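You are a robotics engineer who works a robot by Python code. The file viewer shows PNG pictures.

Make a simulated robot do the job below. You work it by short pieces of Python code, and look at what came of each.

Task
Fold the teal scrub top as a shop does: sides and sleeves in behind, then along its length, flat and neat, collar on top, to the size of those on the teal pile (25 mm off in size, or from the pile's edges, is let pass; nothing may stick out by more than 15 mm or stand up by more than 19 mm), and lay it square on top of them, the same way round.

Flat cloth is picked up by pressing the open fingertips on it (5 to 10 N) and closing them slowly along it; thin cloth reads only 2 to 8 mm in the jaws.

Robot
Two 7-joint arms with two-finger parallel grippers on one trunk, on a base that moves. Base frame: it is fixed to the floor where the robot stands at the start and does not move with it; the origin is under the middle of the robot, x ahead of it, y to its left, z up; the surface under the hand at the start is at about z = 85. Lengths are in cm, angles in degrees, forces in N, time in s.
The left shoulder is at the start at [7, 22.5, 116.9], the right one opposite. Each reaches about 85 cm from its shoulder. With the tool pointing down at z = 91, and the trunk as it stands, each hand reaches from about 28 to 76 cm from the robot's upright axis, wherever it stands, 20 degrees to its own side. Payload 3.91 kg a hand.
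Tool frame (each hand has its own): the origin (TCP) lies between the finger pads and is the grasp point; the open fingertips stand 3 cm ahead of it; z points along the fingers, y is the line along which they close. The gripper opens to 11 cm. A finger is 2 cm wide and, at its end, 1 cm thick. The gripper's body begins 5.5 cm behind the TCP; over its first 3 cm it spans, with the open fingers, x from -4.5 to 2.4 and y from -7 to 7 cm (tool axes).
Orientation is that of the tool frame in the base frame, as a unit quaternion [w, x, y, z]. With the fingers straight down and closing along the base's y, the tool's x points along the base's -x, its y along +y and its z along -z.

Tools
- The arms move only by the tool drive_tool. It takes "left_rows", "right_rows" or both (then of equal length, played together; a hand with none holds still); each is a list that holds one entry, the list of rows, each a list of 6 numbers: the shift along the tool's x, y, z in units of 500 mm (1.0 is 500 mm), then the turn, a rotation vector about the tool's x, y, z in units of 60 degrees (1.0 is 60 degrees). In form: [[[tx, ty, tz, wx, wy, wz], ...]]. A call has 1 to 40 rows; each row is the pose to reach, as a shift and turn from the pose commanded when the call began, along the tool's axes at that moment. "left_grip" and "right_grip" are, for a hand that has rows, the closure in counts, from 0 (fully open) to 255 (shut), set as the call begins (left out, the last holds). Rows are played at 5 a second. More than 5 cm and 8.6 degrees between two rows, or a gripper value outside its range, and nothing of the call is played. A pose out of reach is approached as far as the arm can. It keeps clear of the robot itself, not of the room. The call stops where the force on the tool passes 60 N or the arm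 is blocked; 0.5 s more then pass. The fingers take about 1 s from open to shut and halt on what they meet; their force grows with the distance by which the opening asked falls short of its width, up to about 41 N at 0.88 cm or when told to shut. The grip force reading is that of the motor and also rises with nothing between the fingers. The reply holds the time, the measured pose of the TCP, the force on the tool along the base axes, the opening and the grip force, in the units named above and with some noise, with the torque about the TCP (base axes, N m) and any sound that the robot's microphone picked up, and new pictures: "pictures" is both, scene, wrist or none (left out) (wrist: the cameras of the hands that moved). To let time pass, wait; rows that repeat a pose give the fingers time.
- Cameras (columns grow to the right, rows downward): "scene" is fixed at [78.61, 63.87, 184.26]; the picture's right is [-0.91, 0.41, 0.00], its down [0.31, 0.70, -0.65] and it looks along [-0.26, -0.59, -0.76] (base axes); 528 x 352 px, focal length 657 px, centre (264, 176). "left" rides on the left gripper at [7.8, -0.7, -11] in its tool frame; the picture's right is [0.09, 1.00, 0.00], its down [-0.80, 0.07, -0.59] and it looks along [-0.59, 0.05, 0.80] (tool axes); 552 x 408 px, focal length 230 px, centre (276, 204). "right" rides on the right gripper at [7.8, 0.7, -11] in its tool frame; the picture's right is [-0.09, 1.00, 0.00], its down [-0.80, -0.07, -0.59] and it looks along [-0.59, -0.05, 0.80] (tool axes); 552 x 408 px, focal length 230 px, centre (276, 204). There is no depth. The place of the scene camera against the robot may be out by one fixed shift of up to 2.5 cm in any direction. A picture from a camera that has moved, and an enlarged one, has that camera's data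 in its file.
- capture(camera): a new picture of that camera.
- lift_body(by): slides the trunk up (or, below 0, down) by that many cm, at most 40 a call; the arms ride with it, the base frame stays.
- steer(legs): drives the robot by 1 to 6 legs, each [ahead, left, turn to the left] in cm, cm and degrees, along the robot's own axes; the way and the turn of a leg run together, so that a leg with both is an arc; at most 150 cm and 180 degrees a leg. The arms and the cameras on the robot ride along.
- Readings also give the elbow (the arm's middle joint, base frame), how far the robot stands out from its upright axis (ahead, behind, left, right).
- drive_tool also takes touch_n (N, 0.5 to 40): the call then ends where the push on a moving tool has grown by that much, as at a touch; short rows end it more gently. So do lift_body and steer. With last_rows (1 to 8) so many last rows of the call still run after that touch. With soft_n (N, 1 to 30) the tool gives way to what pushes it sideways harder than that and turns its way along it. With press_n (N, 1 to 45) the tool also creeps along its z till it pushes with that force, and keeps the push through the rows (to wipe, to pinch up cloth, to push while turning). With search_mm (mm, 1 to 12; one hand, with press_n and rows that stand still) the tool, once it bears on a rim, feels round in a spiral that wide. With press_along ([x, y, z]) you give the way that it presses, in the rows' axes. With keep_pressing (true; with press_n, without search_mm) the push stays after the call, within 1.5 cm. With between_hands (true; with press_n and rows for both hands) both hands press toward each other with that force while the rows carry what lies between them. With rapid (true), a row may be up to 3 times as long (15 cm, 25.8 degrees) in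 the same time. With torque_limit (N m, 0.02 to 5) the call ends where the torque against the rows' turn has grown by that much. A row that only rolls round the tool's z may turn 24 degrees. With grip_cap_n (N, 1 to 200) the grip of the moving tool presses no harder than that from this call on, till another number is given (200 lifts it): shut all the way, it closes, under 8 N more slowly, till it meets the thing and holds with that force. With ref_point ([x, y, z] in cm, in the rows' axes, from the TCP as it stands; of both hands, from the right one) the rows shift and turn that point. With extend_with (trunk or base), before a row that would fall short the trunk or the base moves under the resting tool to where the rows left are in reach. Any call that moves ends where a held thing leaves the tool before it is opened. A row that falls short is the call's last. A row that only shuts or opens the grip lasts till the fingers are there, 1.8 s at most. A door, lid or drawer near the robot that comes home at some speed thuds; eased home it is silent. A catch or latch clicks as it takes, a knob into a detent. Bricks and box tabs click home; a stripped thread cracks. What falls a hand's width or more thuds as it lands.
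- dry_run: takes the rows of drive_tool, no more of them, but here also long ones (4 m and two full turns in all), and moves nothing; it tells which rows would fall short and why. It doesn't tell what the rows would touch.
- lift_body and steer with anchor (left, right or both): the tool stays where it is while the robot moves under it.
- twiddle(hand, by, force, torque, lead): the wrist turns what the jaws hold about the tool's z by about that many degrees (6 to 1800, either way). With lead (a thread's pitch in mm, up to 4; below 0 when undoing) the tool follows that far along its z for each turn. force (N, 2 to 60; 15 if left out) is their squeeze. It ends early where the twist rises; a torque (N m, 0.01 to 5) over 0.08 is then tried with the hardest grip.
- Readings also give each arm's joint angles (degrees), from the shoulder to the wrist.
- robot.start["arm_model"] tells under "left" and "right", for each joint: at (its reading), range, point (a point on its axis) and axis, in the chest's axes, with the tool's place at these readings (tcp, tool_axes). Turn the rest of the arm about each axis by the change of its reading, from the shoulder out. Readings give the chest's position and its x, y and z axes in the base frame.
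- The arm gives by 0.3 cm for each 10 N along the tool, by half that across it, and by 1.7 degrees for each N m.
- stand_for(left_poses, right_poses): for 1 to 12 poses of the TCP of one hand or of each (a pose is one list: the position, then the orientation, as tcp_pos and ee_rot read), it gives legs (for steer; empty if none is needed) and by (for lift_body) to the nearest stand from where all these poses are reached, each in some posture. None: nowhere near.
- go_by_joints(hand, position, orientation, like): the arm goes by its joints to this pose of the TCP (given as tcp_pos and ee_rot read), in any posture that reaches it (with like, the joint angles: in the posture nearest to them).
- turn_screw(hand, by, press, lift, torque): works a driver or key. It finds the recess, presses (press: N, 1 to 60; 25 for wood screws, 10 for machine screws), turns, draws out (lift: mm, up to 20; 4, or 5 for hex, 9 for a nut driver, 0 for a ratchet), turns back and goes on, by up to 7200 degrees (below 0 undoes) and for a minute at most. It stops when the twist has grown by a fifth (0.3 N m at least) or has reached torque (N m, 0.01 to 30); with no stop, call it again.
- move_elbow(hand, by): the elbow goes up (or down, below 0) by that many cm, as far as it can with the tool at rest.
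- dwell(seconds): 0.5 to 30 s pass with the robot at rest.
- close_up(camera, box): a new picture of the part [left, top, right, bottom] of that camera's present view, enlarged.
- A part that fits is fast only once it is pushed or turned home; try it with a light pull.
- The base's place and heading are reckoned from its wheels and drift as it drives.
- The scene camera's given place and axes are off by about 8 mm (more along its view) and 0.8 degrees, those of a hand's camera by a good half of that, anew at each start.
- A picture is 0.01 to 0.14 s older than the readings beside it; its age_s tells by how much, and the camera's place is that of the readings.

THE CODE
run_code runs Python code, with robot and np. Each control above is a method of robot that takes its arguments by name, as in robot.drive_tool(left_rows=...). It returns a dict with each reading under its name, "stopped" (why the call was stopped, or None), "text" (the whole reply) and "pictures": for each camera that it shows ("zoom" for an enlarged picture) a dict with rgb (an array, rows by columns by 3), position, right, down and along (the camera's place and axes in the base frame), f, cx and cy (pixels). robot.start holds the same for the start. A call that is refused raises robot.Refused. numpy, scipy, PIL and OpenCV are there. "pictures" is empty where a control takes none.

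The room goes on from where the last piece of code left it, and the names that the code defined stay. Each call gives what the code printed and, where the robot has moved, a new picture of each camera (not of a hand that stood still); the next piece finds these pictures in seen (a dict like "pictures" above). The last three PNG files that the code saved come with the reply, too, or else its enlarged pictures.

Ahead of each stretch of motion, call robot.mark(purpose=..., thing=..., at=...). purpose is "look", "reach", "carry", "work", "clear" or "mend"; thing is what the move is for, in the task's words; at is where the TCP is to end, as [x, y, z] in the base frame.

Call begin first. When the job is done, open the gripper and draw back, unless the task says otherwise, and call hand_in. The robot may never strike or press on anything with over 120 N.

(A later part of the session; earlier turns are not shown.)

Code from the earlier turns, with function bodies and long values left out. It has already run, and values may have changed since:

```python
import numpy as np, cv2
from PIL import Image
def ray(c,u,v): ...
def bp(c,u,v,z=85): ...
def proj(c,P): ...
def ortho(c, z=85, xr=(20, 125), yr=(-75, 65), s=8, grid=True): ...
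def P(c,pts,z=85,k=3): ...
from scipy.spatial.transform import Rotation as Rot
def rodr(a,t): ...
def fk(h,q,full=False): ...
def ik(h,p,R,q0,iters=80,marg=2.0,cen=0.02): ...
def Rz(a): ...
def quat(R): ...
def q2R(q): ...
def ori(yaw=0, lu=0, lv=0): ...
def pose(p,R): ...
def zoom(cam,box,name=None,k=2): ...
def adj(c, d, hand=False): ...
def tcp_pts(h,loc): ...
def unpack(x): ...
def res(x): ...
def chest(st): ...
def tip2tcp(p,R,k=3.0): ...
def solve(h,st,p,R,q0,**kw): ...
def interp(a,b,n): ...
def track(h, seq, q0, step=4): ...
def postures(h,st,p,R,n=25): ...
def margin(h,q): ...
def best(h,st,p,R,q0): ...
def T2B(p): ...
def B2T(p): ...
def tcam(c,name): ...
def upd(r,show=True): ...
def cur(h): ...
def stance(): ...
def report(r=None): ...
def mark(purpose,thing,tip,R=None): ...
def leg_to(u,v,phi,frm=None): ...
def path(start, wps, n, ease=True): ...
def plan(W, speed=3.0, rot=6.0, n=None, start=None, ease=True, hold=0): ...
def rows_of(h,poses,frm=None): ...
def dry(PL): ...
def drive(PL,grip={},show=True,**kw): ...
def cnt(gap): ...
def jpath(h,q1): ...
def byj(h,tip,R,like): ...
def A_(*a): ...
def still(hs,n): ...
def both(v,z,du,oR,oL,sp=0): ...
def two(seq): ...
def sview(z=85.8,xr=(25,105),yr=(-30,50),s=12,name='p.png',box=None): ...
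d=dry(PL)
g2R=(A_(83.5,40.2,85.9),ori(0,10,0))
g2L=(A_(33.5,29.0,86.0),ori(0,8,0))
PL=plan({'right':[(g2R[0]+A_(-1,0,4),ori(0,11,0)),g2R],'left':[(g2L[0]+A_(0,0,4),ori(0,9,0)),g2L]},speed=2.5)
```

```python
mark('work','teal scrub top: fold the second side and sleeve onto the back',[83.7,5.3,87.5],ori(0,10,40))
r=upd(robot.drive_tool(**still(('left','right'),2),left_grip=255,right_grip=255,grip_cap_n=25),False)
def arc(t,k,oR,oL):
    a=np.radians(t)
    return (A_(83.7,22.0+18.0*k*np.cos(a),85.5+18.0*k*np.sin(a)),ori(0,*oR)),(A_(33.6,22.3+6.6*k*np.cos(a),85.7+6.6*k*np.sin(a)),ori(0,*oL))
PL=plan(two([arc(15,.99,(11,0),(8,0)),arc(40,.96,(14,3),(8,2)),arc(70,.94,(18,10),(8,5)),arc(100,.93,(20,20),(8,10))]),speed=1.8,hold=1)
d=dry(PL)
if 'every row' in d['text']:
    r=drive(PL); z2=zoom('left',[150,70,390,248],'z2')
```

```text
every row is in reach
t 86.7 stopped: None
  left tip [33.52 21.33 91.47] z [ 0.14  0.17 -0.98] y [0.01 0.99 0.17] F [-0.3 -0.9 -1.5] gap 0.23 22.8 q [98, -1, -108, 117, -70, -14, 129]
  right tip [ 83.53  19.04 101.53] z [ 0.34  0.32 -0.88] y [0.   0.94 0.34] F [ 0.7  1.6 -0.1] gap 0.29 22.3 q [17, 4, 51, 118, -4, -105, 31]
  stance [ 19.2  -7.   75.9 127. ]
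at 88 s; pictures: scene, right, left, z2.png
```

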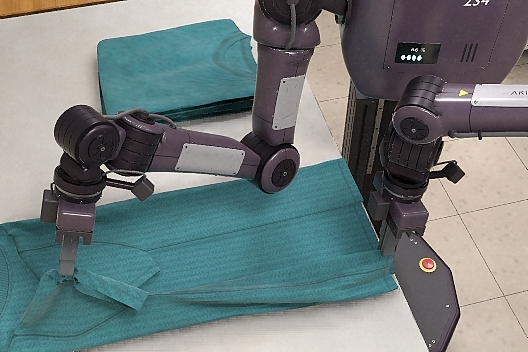

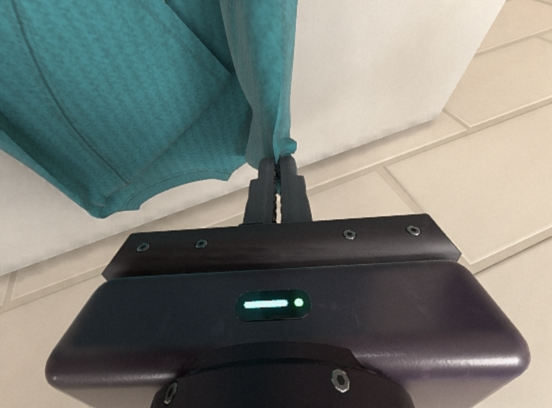

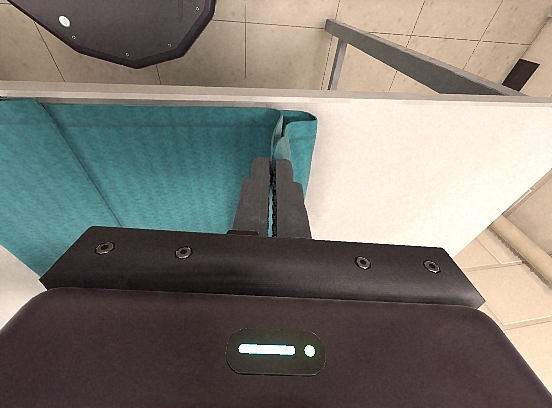

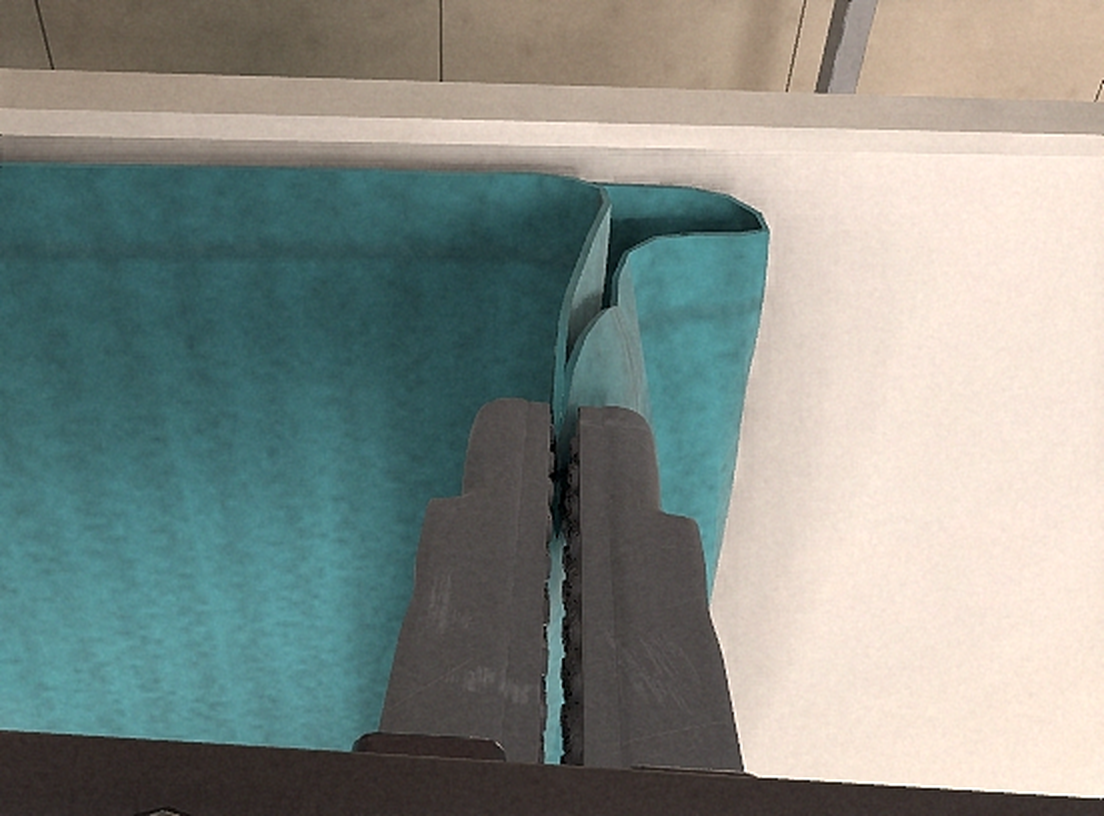

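```python
z1=zoom('scene',[0,225,190,352],'z1'); z2=zoom('right',[170,20,400,190],'z2'); z3=zoom('scene',[240,220,430,347],'z3')
```

```text
at 88 s; pictures: z1.png, z2.png, z3.png
```

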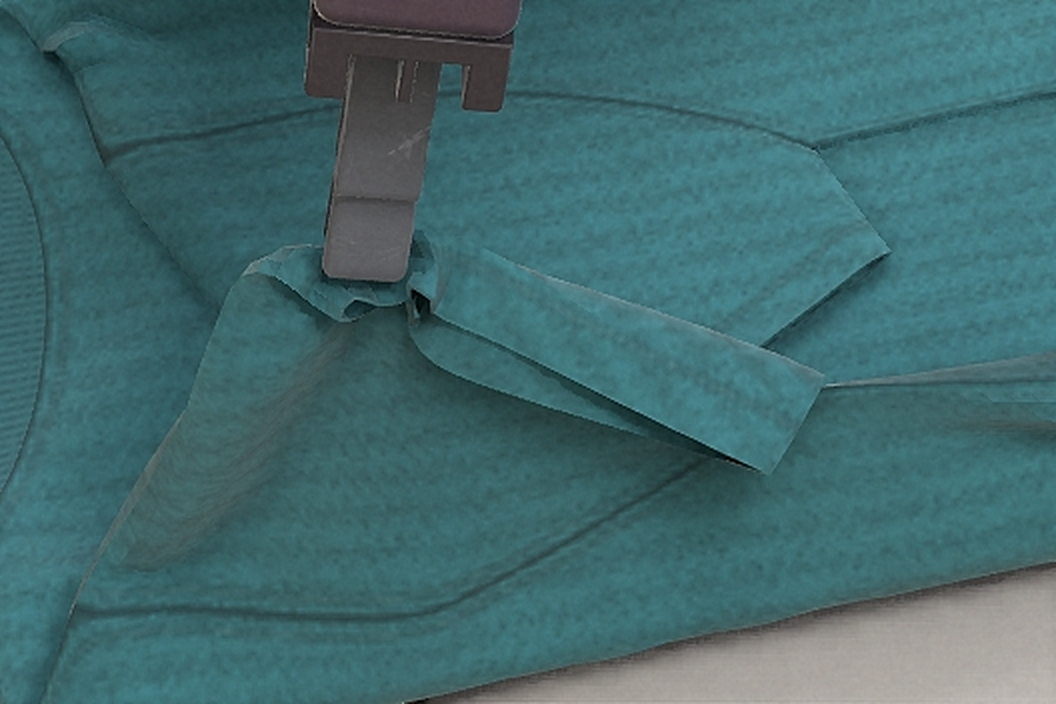

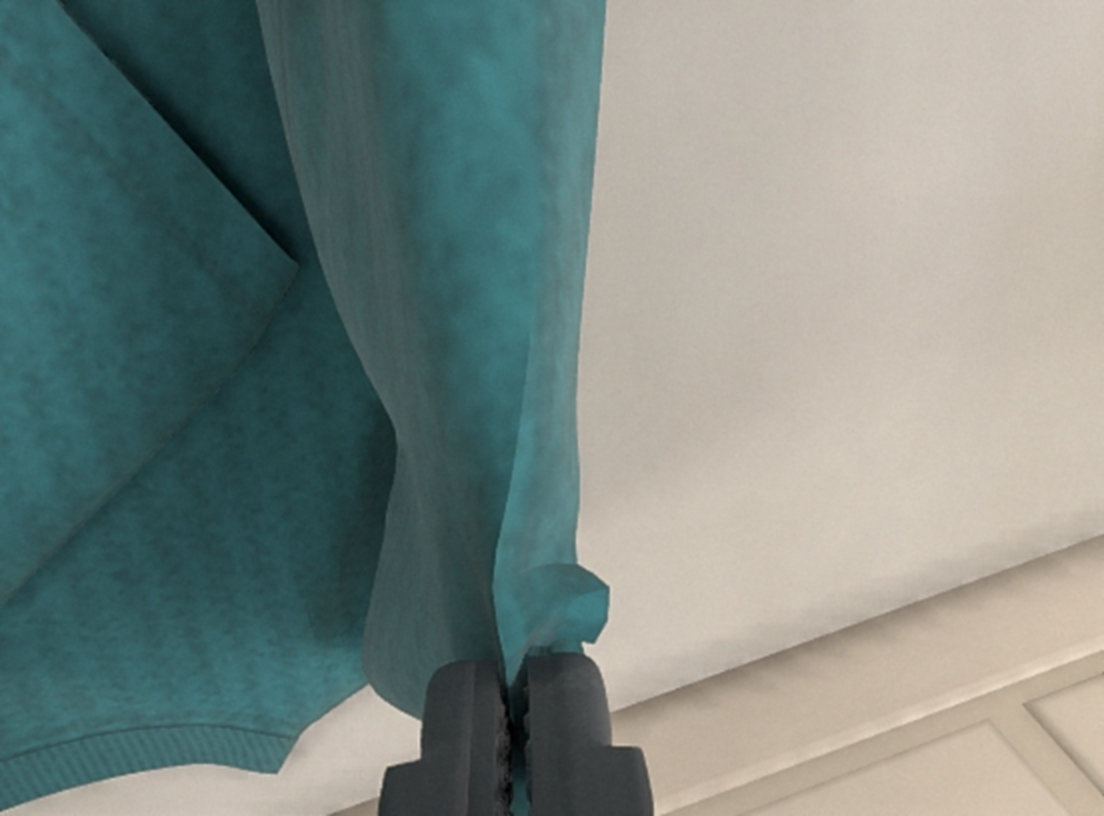

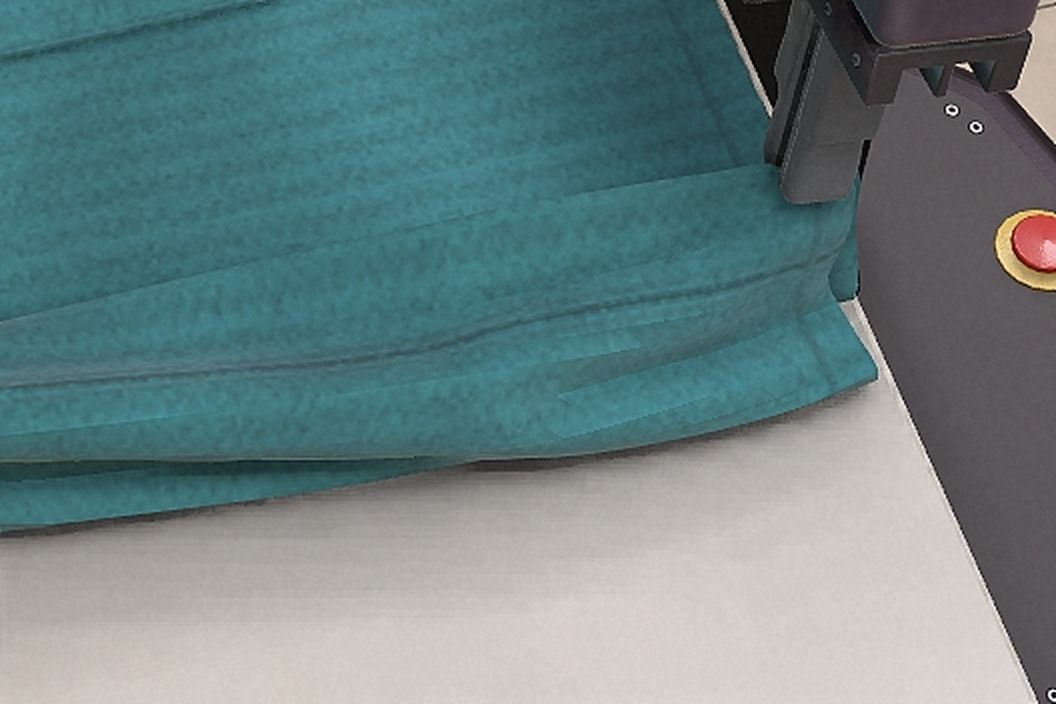

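```python
r=upd(robot.steer(legs=[leg_to(19.2,-21,75.9)],anchor='both'),False)
seq=[((A_(83.7,12,99),ori(0,16,28)),(A_(33.5,16.5,91),ori(0,8,18))),
     ((A_(83.7,7,93.5),ori(0,12,34)),(A_(33.4,13,89.5),ori(0,8,24))),
     ((A_(83.7,4.8,89),ori(0,8,38)),(A_(33.4,11.5,88),ori(0,8,27)))]
PL=plan(two(seq),speed=1.6,hold=1)
d=dry(PL)
if 'every row' in d['text']:
    r=drive(PL); z2=zoom('left',[200,70,440,248],'z2'); sview(z=86,box=[0,110,400,352]);
```

```text
right hand would fall short: row 14, 15, 16 (row 14: the arm would meet the robot's body; short by 1.2 cm and 1.0 degrees; another posture of the arm reaches the last pose; with extend_with the robot looks for a place from which the rows are in reach)
at 92 s; pictures: scene
```

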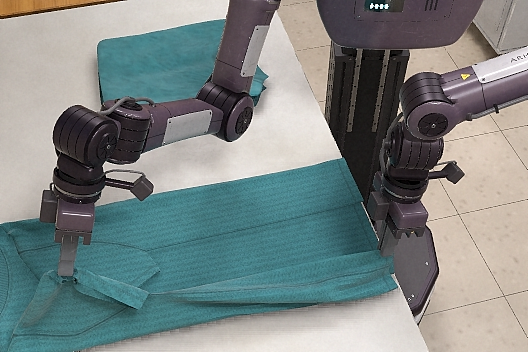

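```python
report()
for o in ((8,30),(0,35),(-8,38),(16,35),(8,24)):
    seq=[((A_(83.7,12,99),ori(0,(20+o[0])/2,(20+o[1])/2)),(A_(33.5,16.5,91),ori(0,8,18))),
     ((A_(83.7,7,93.5),ori(0,(20+3*o[0])/4,(20+3*o[1])/4)),(A_(33.4,13,89.5),ori(0,8,24))),
     ((A_(83.7,4.8,89),ori(0,*o)),(A_(33.4,11.5,88),ori(0,8,27))),
     ((A_(83.7,3.5,87.5),ori(0,*o)),(A_(33.4,10.5,87.2),ori(0,8,27)))]
    print(o); d=dry(plan(two(seq),speed=1.6))
```

```text
left tip [33.52 21.41 91.46] z [ 0.14  0.17 -0.98] y [0.01 0.99 0.17] F [ 0.9 -0.1  0.9] gap 0.23 22.4 q [100, 10, -112, 101, -62, -6, 103]
  right tip [ 83.55  19.15 101.54] z [ 0.34  0.32 -0.88] y [-0.    0.94  0.34] F [-1.5 -0.  -0.9] gap 0.29 21.8 q [24, 14, 29, 100, -1, -99, 48]
  stance [ 19.3 -21.4  76.  126.8]
(8, 30)
every row is in reach
(0, 35)
right hand would fall short: row 10, 11, 12, 13, 14, 15, 16 (row 10: the arm would meet the robot's body; short by 0.8 cm and 1.0 degrees; another posture of the arm reaches the last pose; with extend_with the robot looks for a place from which the rows are in reach)
(-8, 38)
right hand would fall short: row 8, 9, 10, 11, 12, 13, 14, 15, 16 (row 8: the arm would meet the robot's body; short by 1.5 cm and 2.0 degrees; another posture of the arm reaches the last pose; with extend_with the robot looks for a place from which the rows are in reach)
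(16, 35)
every row is in reach
(8, 24)
every row is in reach
at 92 s; pictures: scene
```

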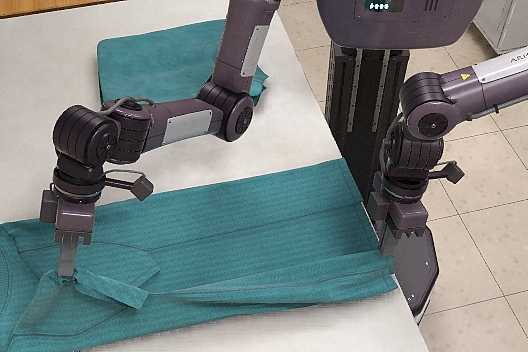

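```python
seq=[((A_(83.7,12,99),ori(0,18,27)),(A_(33.5,16.5,91),ori(0,8,18))),
     ((A_(83.7,7,93.5),ori(0,16,31)),(A_(33.4,13,89.5),ori(0,8,24))),
     ((A_(83.7,4.8,89),ori(0,14,34)),(A_(33.4,11.5,88),ori(0,8,27)))]
PL=plan(two(seq),speed=1.6,hold=1)
d=dry(PL)
if 'every row' in d['text']:
    r=drive(PL); z2=zoom('left',[200,70,440,248],'z2'); sview(z=86,box=[0,110,400,352]);
```

```text
every row is in reach
t 95.9 stopped: None
  left tip [33.37 11.53 87.97] z [ 0.14  0.45 -0.88] y [0.   0.89 0.45] F [ 0.  -0.3  0.3] gap 0.23 22.8 q [95, -11, -118, 112, -76, -30, 137]
  right tip [83.66  4.81 88.95] z [ 0.24  0.54 -0.8 ] y [-0.    0.83  0.56] F [ 0.4 -0.7 -1. ] gap 0.29 21.4 q [34, -12, 83, 108, -9, -90, 4]
  stance [ 19.3 -21.4  76.  126.8]
at 96 s; pictures: scene, right, left, z2.png, p.png
```

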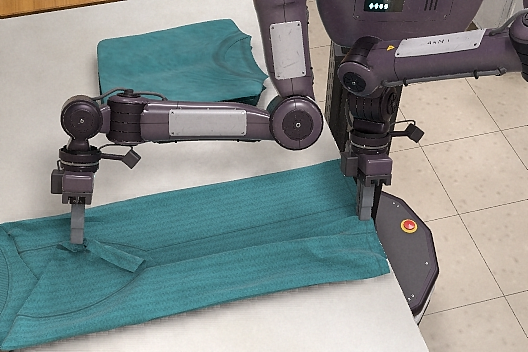

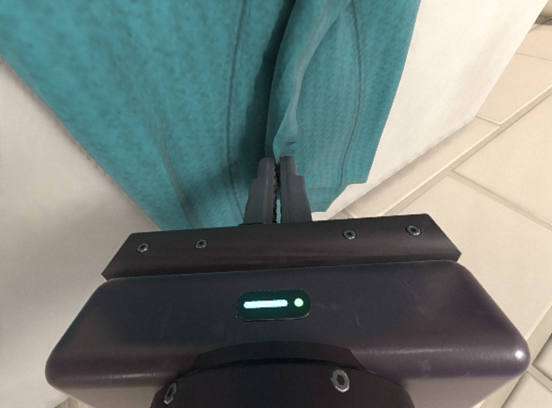

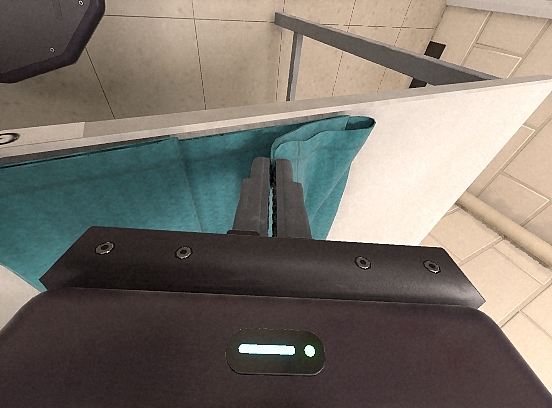

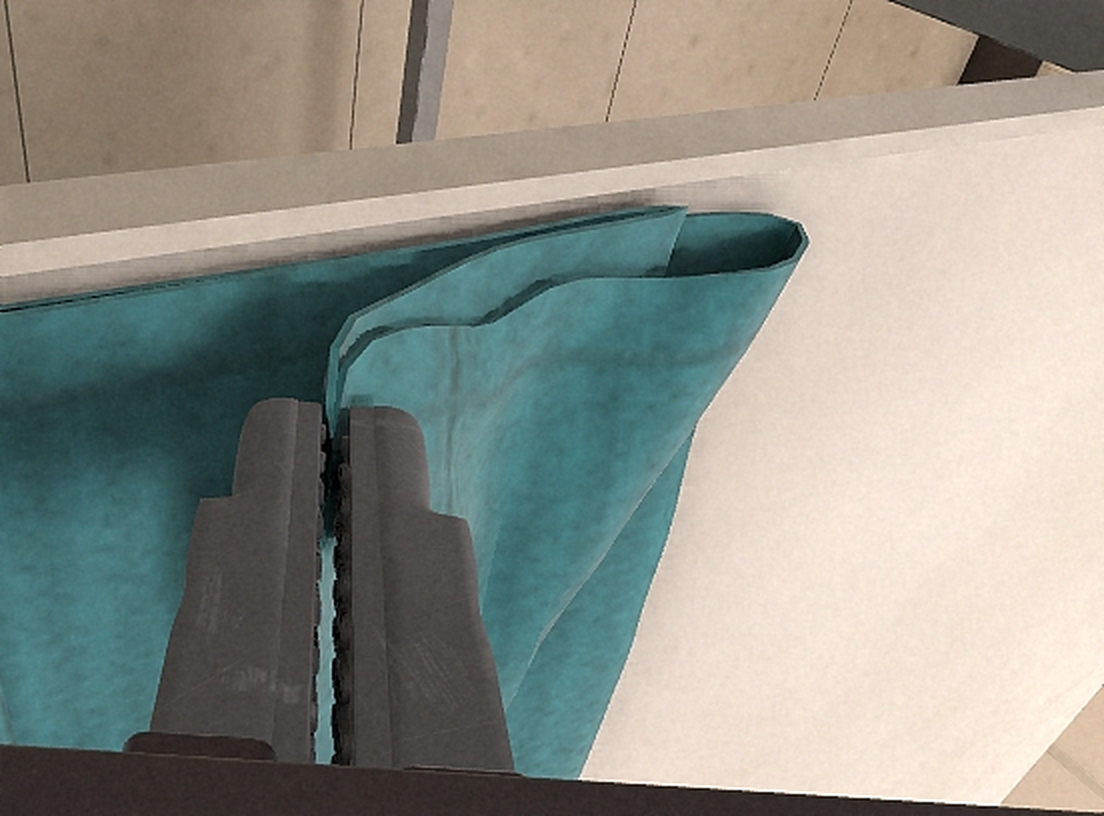

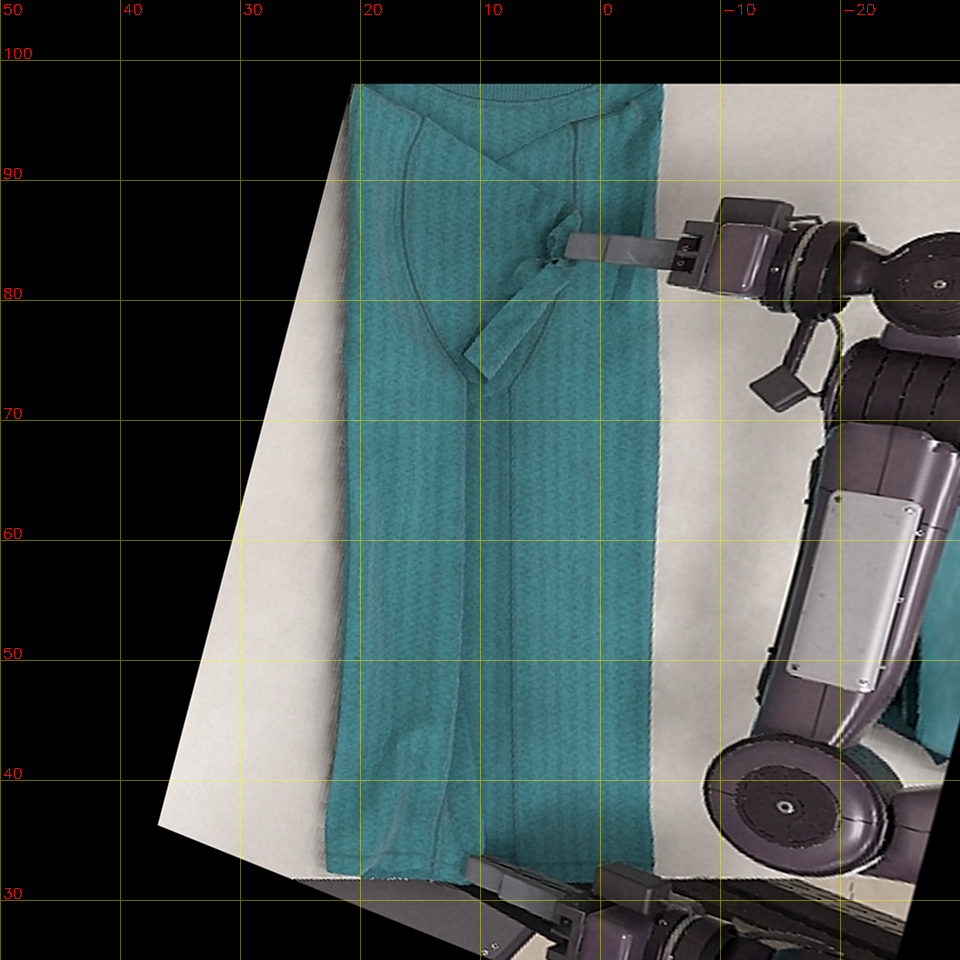

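```python
seq=[((A_(83.7,4.9,87.4),ori(0,14,34)),(A_(33.3,8.9,87.2),ori(0,8,22)))]
PL=plan(two(seq),n=5,hold=1)
d=dry(PL)
if 'every row' in d['text']:
    r=drive(PL); z2=zoom('left',[200,70,440,248],'z2'); sview(z=86,box=[0,110,400,352]);
```

```text
every row is in reach
t 97.2 stopped: None
  left tip [33.36  8.84 87.24] z [ 0.14  0.37 -0.92] y [-0.01  0.93  0.37] F [ 1.1 -0.1  1.3] gap 0.23 22.7 q [93, -10, -116, 113, -74, -28, 137]
  right tip [83.67  4.89 87.44] z [ 0.24  0.54 -0.81] y [0.   0.83 0.56] F [1.1 0.8 1. ] gap 0.27 21.5 q [34, -12, 84, 106, -9, -88, 4]
  stance [ 19.3 -21.4  76.  126.8]
at 97 s; pictures: scene, right, left, z2.png, p.png
```

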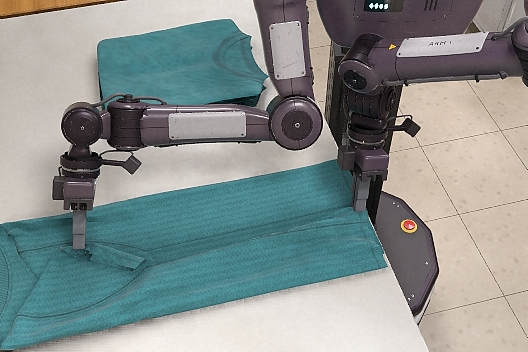

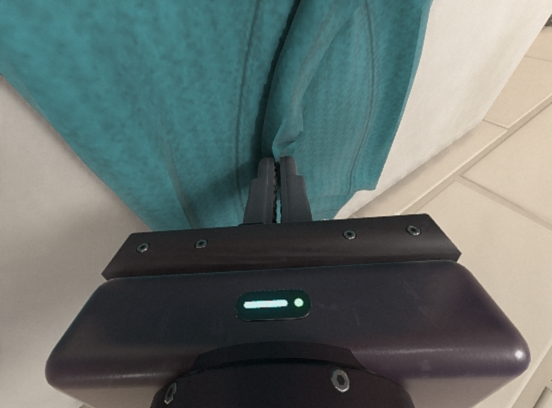

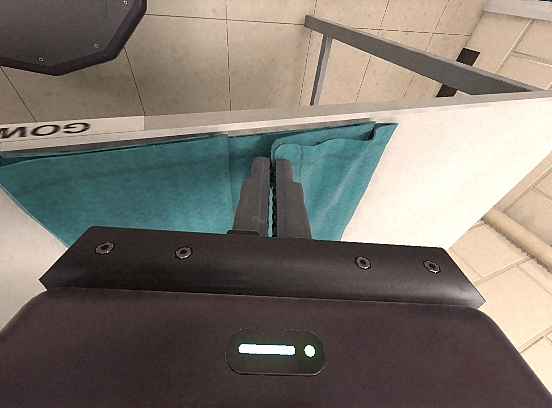

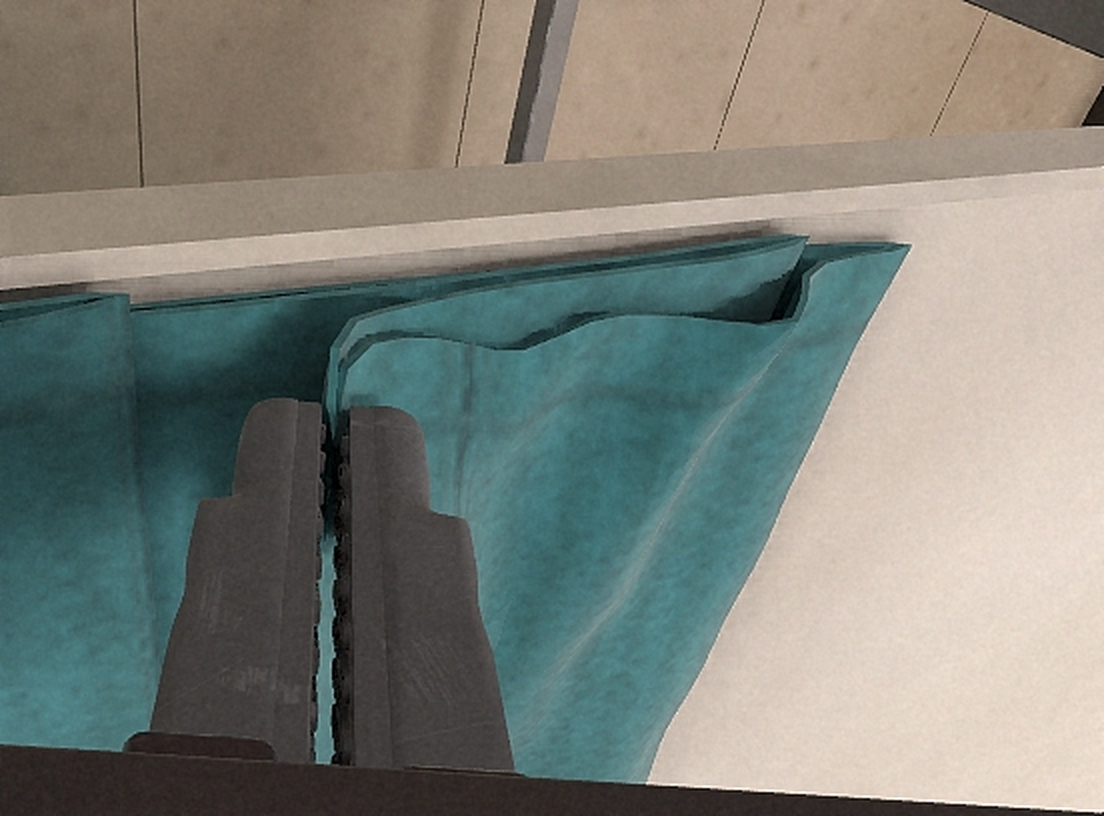

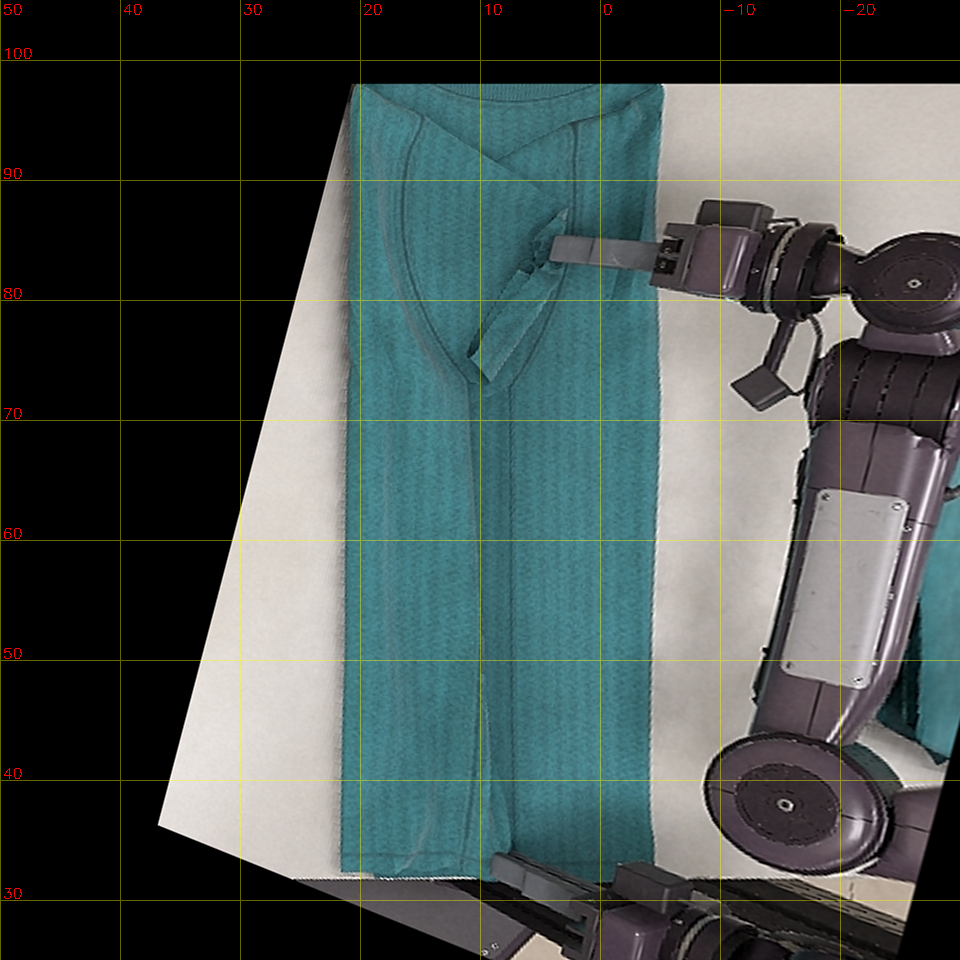

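```python
mark('clear','teal scrub top, second side',[80,0,100],ori(0,22,15))
r=upd(robot.drive_tool(**still(('left','right'),4),left_grip=cnt(2.2),right_grip=cnt(2.2)),False)
seq=[((A_(83.3,3.2,89),ori(0,16,32)),(A_(33.3,7.6,89.3),ori(0,8,18))),((A_(80,2,101),ori(0,28,12)),(A_(34,7,100),ori(0,8,3)))]
PL=plan(two(seq),speed=2.4)
d=dry(PL)
if 'every row' in d['text']:
    r=drive(PL,grip={'left':cnt(4.5),'right':cnt(4.5)}); sview(z=85.6,box=[0,110,400,352]); z1=zoom('scene',[0,200,200,340],'z1')
```

```text
every row is in reach
t 101.6 stopped: None
  left tip [ 34.08   7.01 100.02] z [ 0.14  0.06 -0.99] y [-0.    1.    0.06] F [ 1.  -0.7  0.3] gap 4.54 0.1 q [109, 5, -99, 119, -70, 5, 129]
  right tip [ 80.06   2.01 100.98] z [ 0.46  0.18 -0.87] y [0.01 0.98 0.21] F [ 0.9 -0.7 -1.4] gap 4.46 0.0 q [-7, 16, 35, 128, 20, -104, 31]
  stance [ 19.3 -21.4  76.  126.8]
at 102 s; pictures: scene, right, left, p.png, z1.png
```

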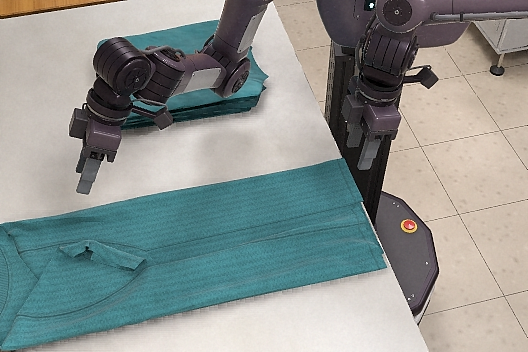

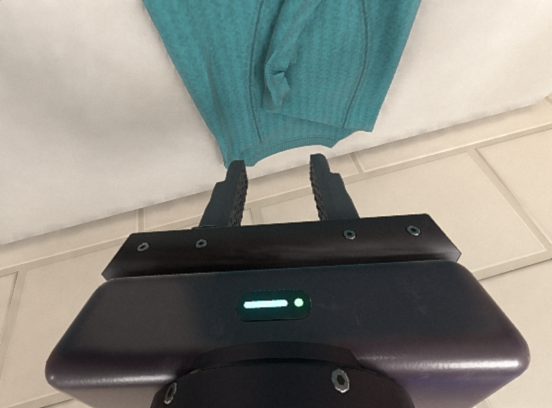

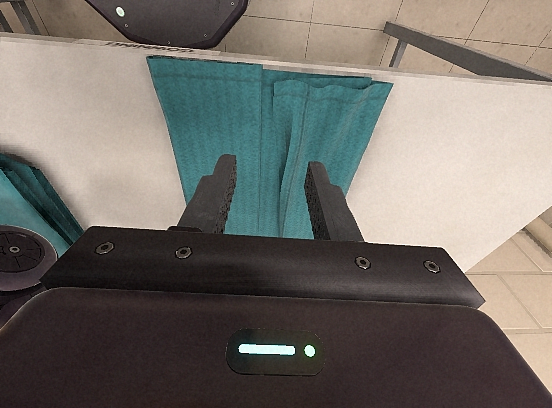

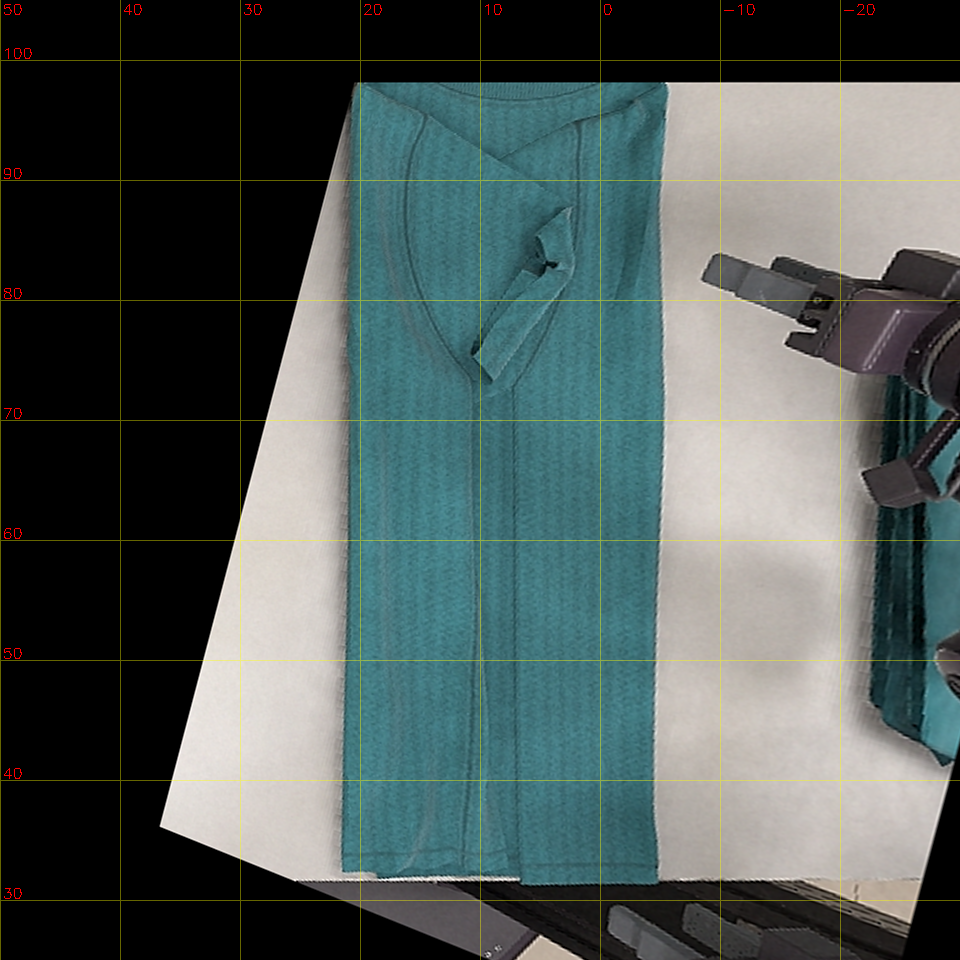

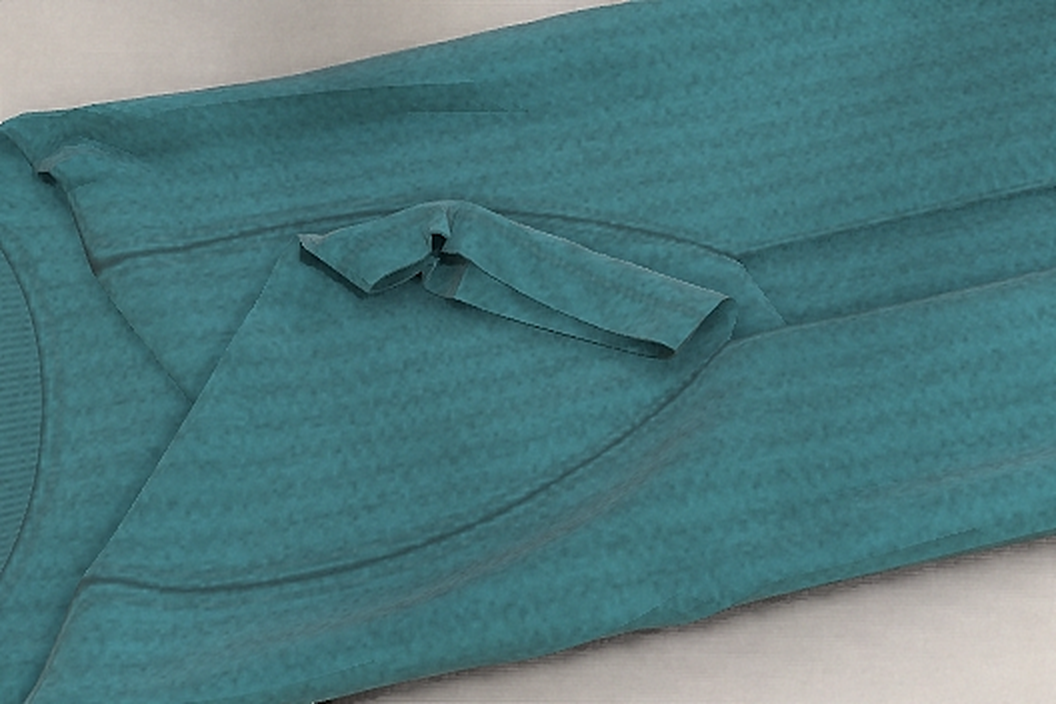

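```python
V5={k:seen[k] for k in seen}
zs5=zoom('scene',[50,225,160,298],'z1'); zr5=zoom('right',[205,10,375,136],'z2')
z3=zoom('right',[120,0,460,251]); z4=zoom('left',[110,30,430,266])
a=ortho(tcam(z3,'right'),z=85.7,xr=(68,105),yr=(-15,35),s=18)
b=ortho(tcam(z4,'left'),z=85.5,xr=(27,47),yr=(-15,35),s=18)
Image.fromarray(np.vstack([a,b])).save('p.png')
```

```text
at 102 s; pictures: z1.png, z2.png, p.png
```

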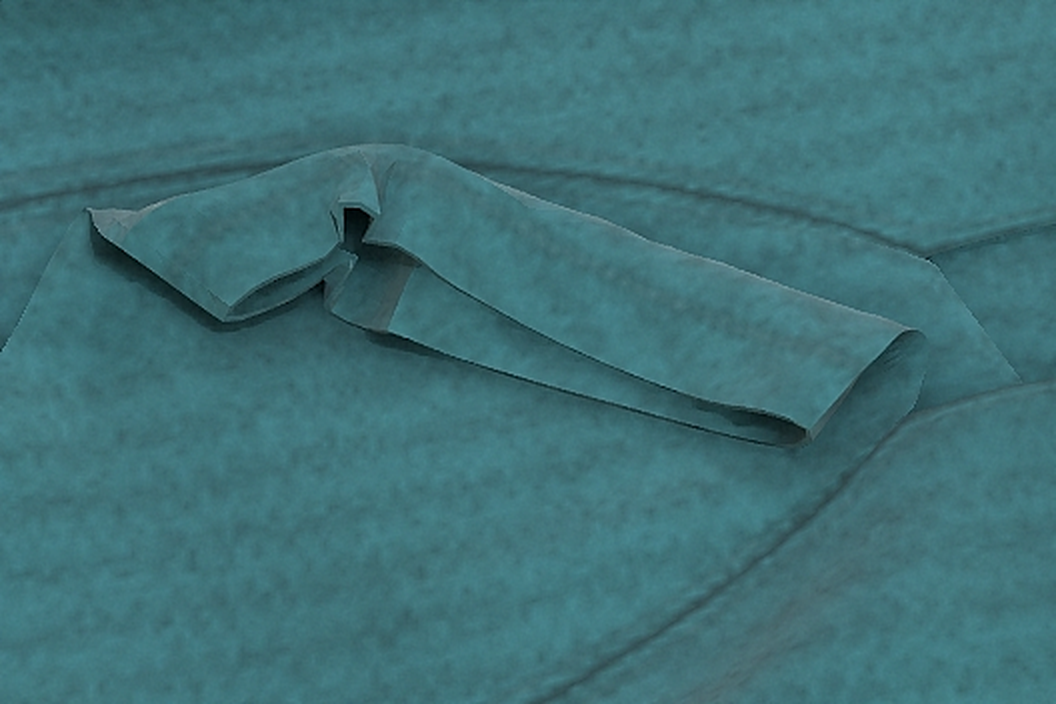

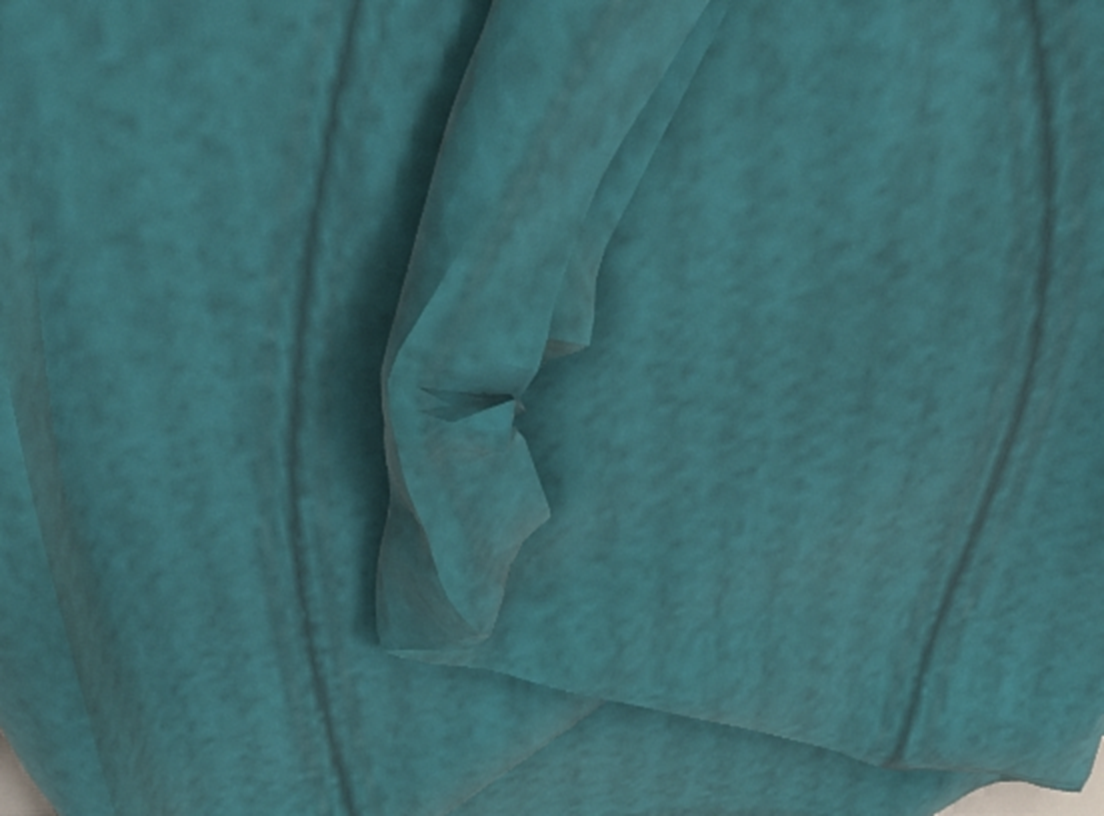

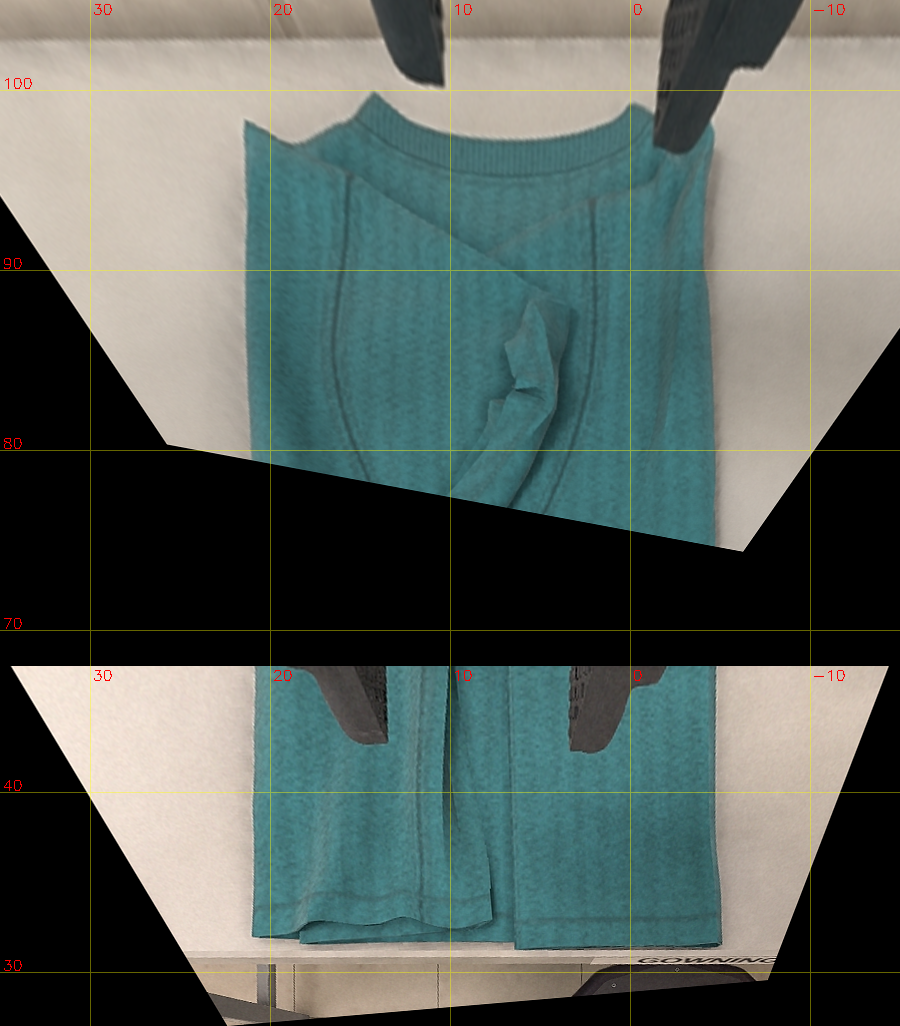

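```python
def tri(*obs):
    A=np.zeros((3,3)); b=np.zeros(3); rays=[]
    for c,u,v in obs:
        d=ray(c,u,v); d/=np.linalg.norm(d); M=np.eye(3)-np.outer(d,d); A+=M; b+=M@c['position']; rays.append((M,c['position']))
    p=np.linalg.solve(A,b); return p.round(2),round(max(np.linalg.norm(M@(p-o)) for M,o in rays),2)
cs,cr=tcam(zs5,'scene'),tcam(zr5,'right')
for n,a,b in (('top',(360,205),(513,398)),('corner',(224,320),(549,516)),('lowlayer',(388,331),(590,347)),('creasetop',(88,209),(486,640))):
    print(n,tri((cs,a[0]/2,a[1]/2),(cr,b[0]/2,b[1]/2)))
cS=tcam(V5['scene'],'scene')
print('seam junction',tri((cS,85/5.02-5,0)) if 0 else '')
zz=zoom('scene',[0,200,200,340]); cz=tcam(zz,'scene')
print('sleeve2 seam',tri((cz,86/2,579/2),(cr,892/2,767/2)),'sleeve cross',tri((cz,194/2,401/2),(cr,603/2,701/2)))
print('low corner',bp(cs,810/2,441/2,87).round(1),'armpit crease',bp(cs,920/2,332/2,87.2).round(1))
```

```text
top (array([82.14,  5.7 , 88.12]), np.float64(0.41))
corner (array([85.12,  6.59, 86.94]), np.float64(0.19))
lowlayer (array([82.27,  7.45, 86.78]), np.float64(0.18))
creasetop (array([86.83,  4.8 , 88.21]), np.float64(0.59))
seam junction 
sleeve2 seam (array([94.99, 15.13, 86.35]), np.float64(0.25)) sleeve cross (array([91.69,  8.18, 85.07]), np.float64(0.15))
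low corner [75.2 11.8 87. ] armpit crease [73.  10.1 87.2]
at 102 s; pictures: 137_zoom.png
```

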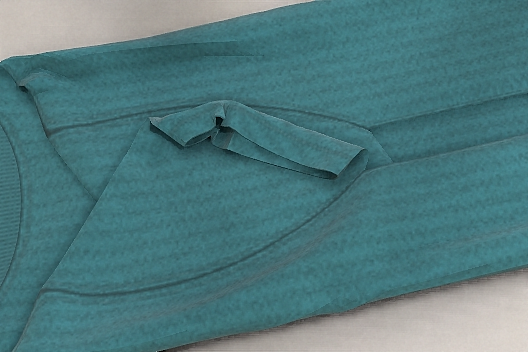

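```python
def lean_dir(R,dirv,deg):
    d=np.array([dirv[0],dirv[1],0.]); d/=np.linalg.norm(d); ax=np.cross([0,0,-1.],d)
    return Rot.from_rotvec(np.radians(deg)*ax).as_matrix()@R
Rs=lean_dir(ori(62),(0.47,0.88),5); print(Rs.round(2))
s0=A_(82.3,11.2,86.8); sd=A_(-.45,-.89,0)
mark('mend','turned-back cuff of the teal scrub top',s0+12*sd,Rs)
W=[(A_(82,10,93),lean_dir(ori(50),(0.7,0.7),12)),(s0,Rs)]
d=dry(plan({'right':W+[(s0+12*sd,Rs)]},speed=2.5))
if 'every row' in d['text']:
    r=drive(plan({'right':W},speed=2.4,rot=7),grip={'right':cnt(6.3)}); z1=zoom('scene',[30,200,200,313],'z1')
```

```text
[[-0.47 -0.88  0.04]
 [-0.88  0.47  0.08]
 [-0.09 -0.   -1.  ]]
right hand would fall short: row 5, 6, 7, 8, 9, 10, 11, 12, 13, 14, 15, 16, 17, 18, 19 (row 5: the arm would meet the robot's body; short by 1.2 cm and 6.0 degrees; another posture of the arm reaches the last pose; with extend_with the robot looks for a place from which the rows are in reach)
at 102 s; pictures: scene
```

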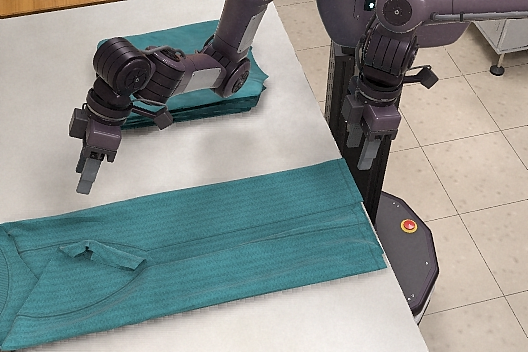

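```python
for yaw,ln in ((-118,5),(-118,10),(62,12),(62,18),(50,12)):
    Rs=lean_dir(ori(yaw),(0.47,0.88),ln)
    W=[(A_(83,9,97),lean_dir(ori(yaw*.55),(0.8,0.6),20)),(A_(82.5,11,90),Rs),(s0,Rs)]
    print(yaw,ln); d=dry(plan({'right':W+[(s0+12*sd,Rs)]},speed=2.5,rot=8))
```

```text
-118 5
every row is in reach
-118 10
every row is in reach
62 12
right hand would fall short: row 4, 5, 6, 7, 8, 9, 10, 11, 12, 13, 14, 15, 16, 17 (row 4: the arm would meet the robot's body; short by 0.9 cm and 4.0 degrees; another posture of the arm reaches the last pose; with extend_with the robot looks for a place from which the rows are in reach)
62 18
right hand would fall short: row 4, 5, 6, 7, 8, 9, 10, 11, 12, 13, 14, 15, 16, 17 (row 4: the arm would meet the robot's body; short by 0.9 cm and 4.0 degrees; another posture of the arm reaches the last pose; with extend_with the robot looks for a place from which the rows are in reach)
50 12
right hand would fall short: row 5, 6, 7, 8, 9, 10, 11, 12, 13, 14, 15, 16 (row 5: the arm would meet the robot's body; short by 1.8 cm and 7.0 degrees; another posture of the arm reaches the last pose; with extend_with the robot looks for a place from which the rows are in reach)
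at 102 s; pictures: scene
```

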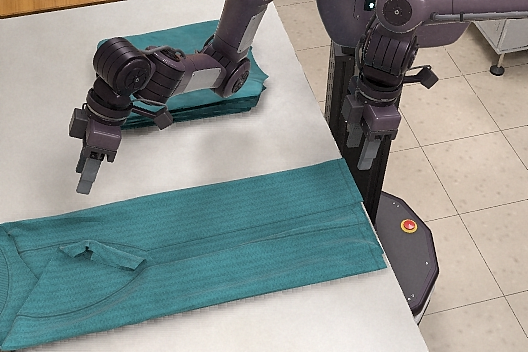

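```python
Rs=lean_dir(ori(-118),(0.47,0.88),5)
W=[(A_(83,9,97),lean_dir(ori(-65),(0.8,0.6),20)),(A_(82.5,11,90),Rs),(s0,Rs)]
r=drive(plan({'right':W},speed=2.4,rot=8,hold=1),grip={'right':cnt(6.3)}); z1=zoom('scene',[30,200,200,313],'z1'); z2=zoom('right',[170,100,390,262],'z2')
```

```text
t 105.7 stopped: None
  left tip [ 34.03   7.   100.04] z [ 0.14  0.06 -0.99] y [-0.    1.    0.06] F [ 0.9 -0.8 -0.4] gap 4.54 0.1 q [109, 5, -99, 120, -70, 5, 130]
  right tip [82.3  11.18 86.82] z [ 0.04  0.08 -1.  ] y [ 0.88 -0.47 -0.  ] F [-0.1 -0.5  1.5] gap 6.26 0.1 q [19, 22, 20, 79, 56, -107, 114]
  stance [ 19.3 -21.4  76.  126.8]
at 106 s; pictures: scene, right, z1.png, z2.png
```

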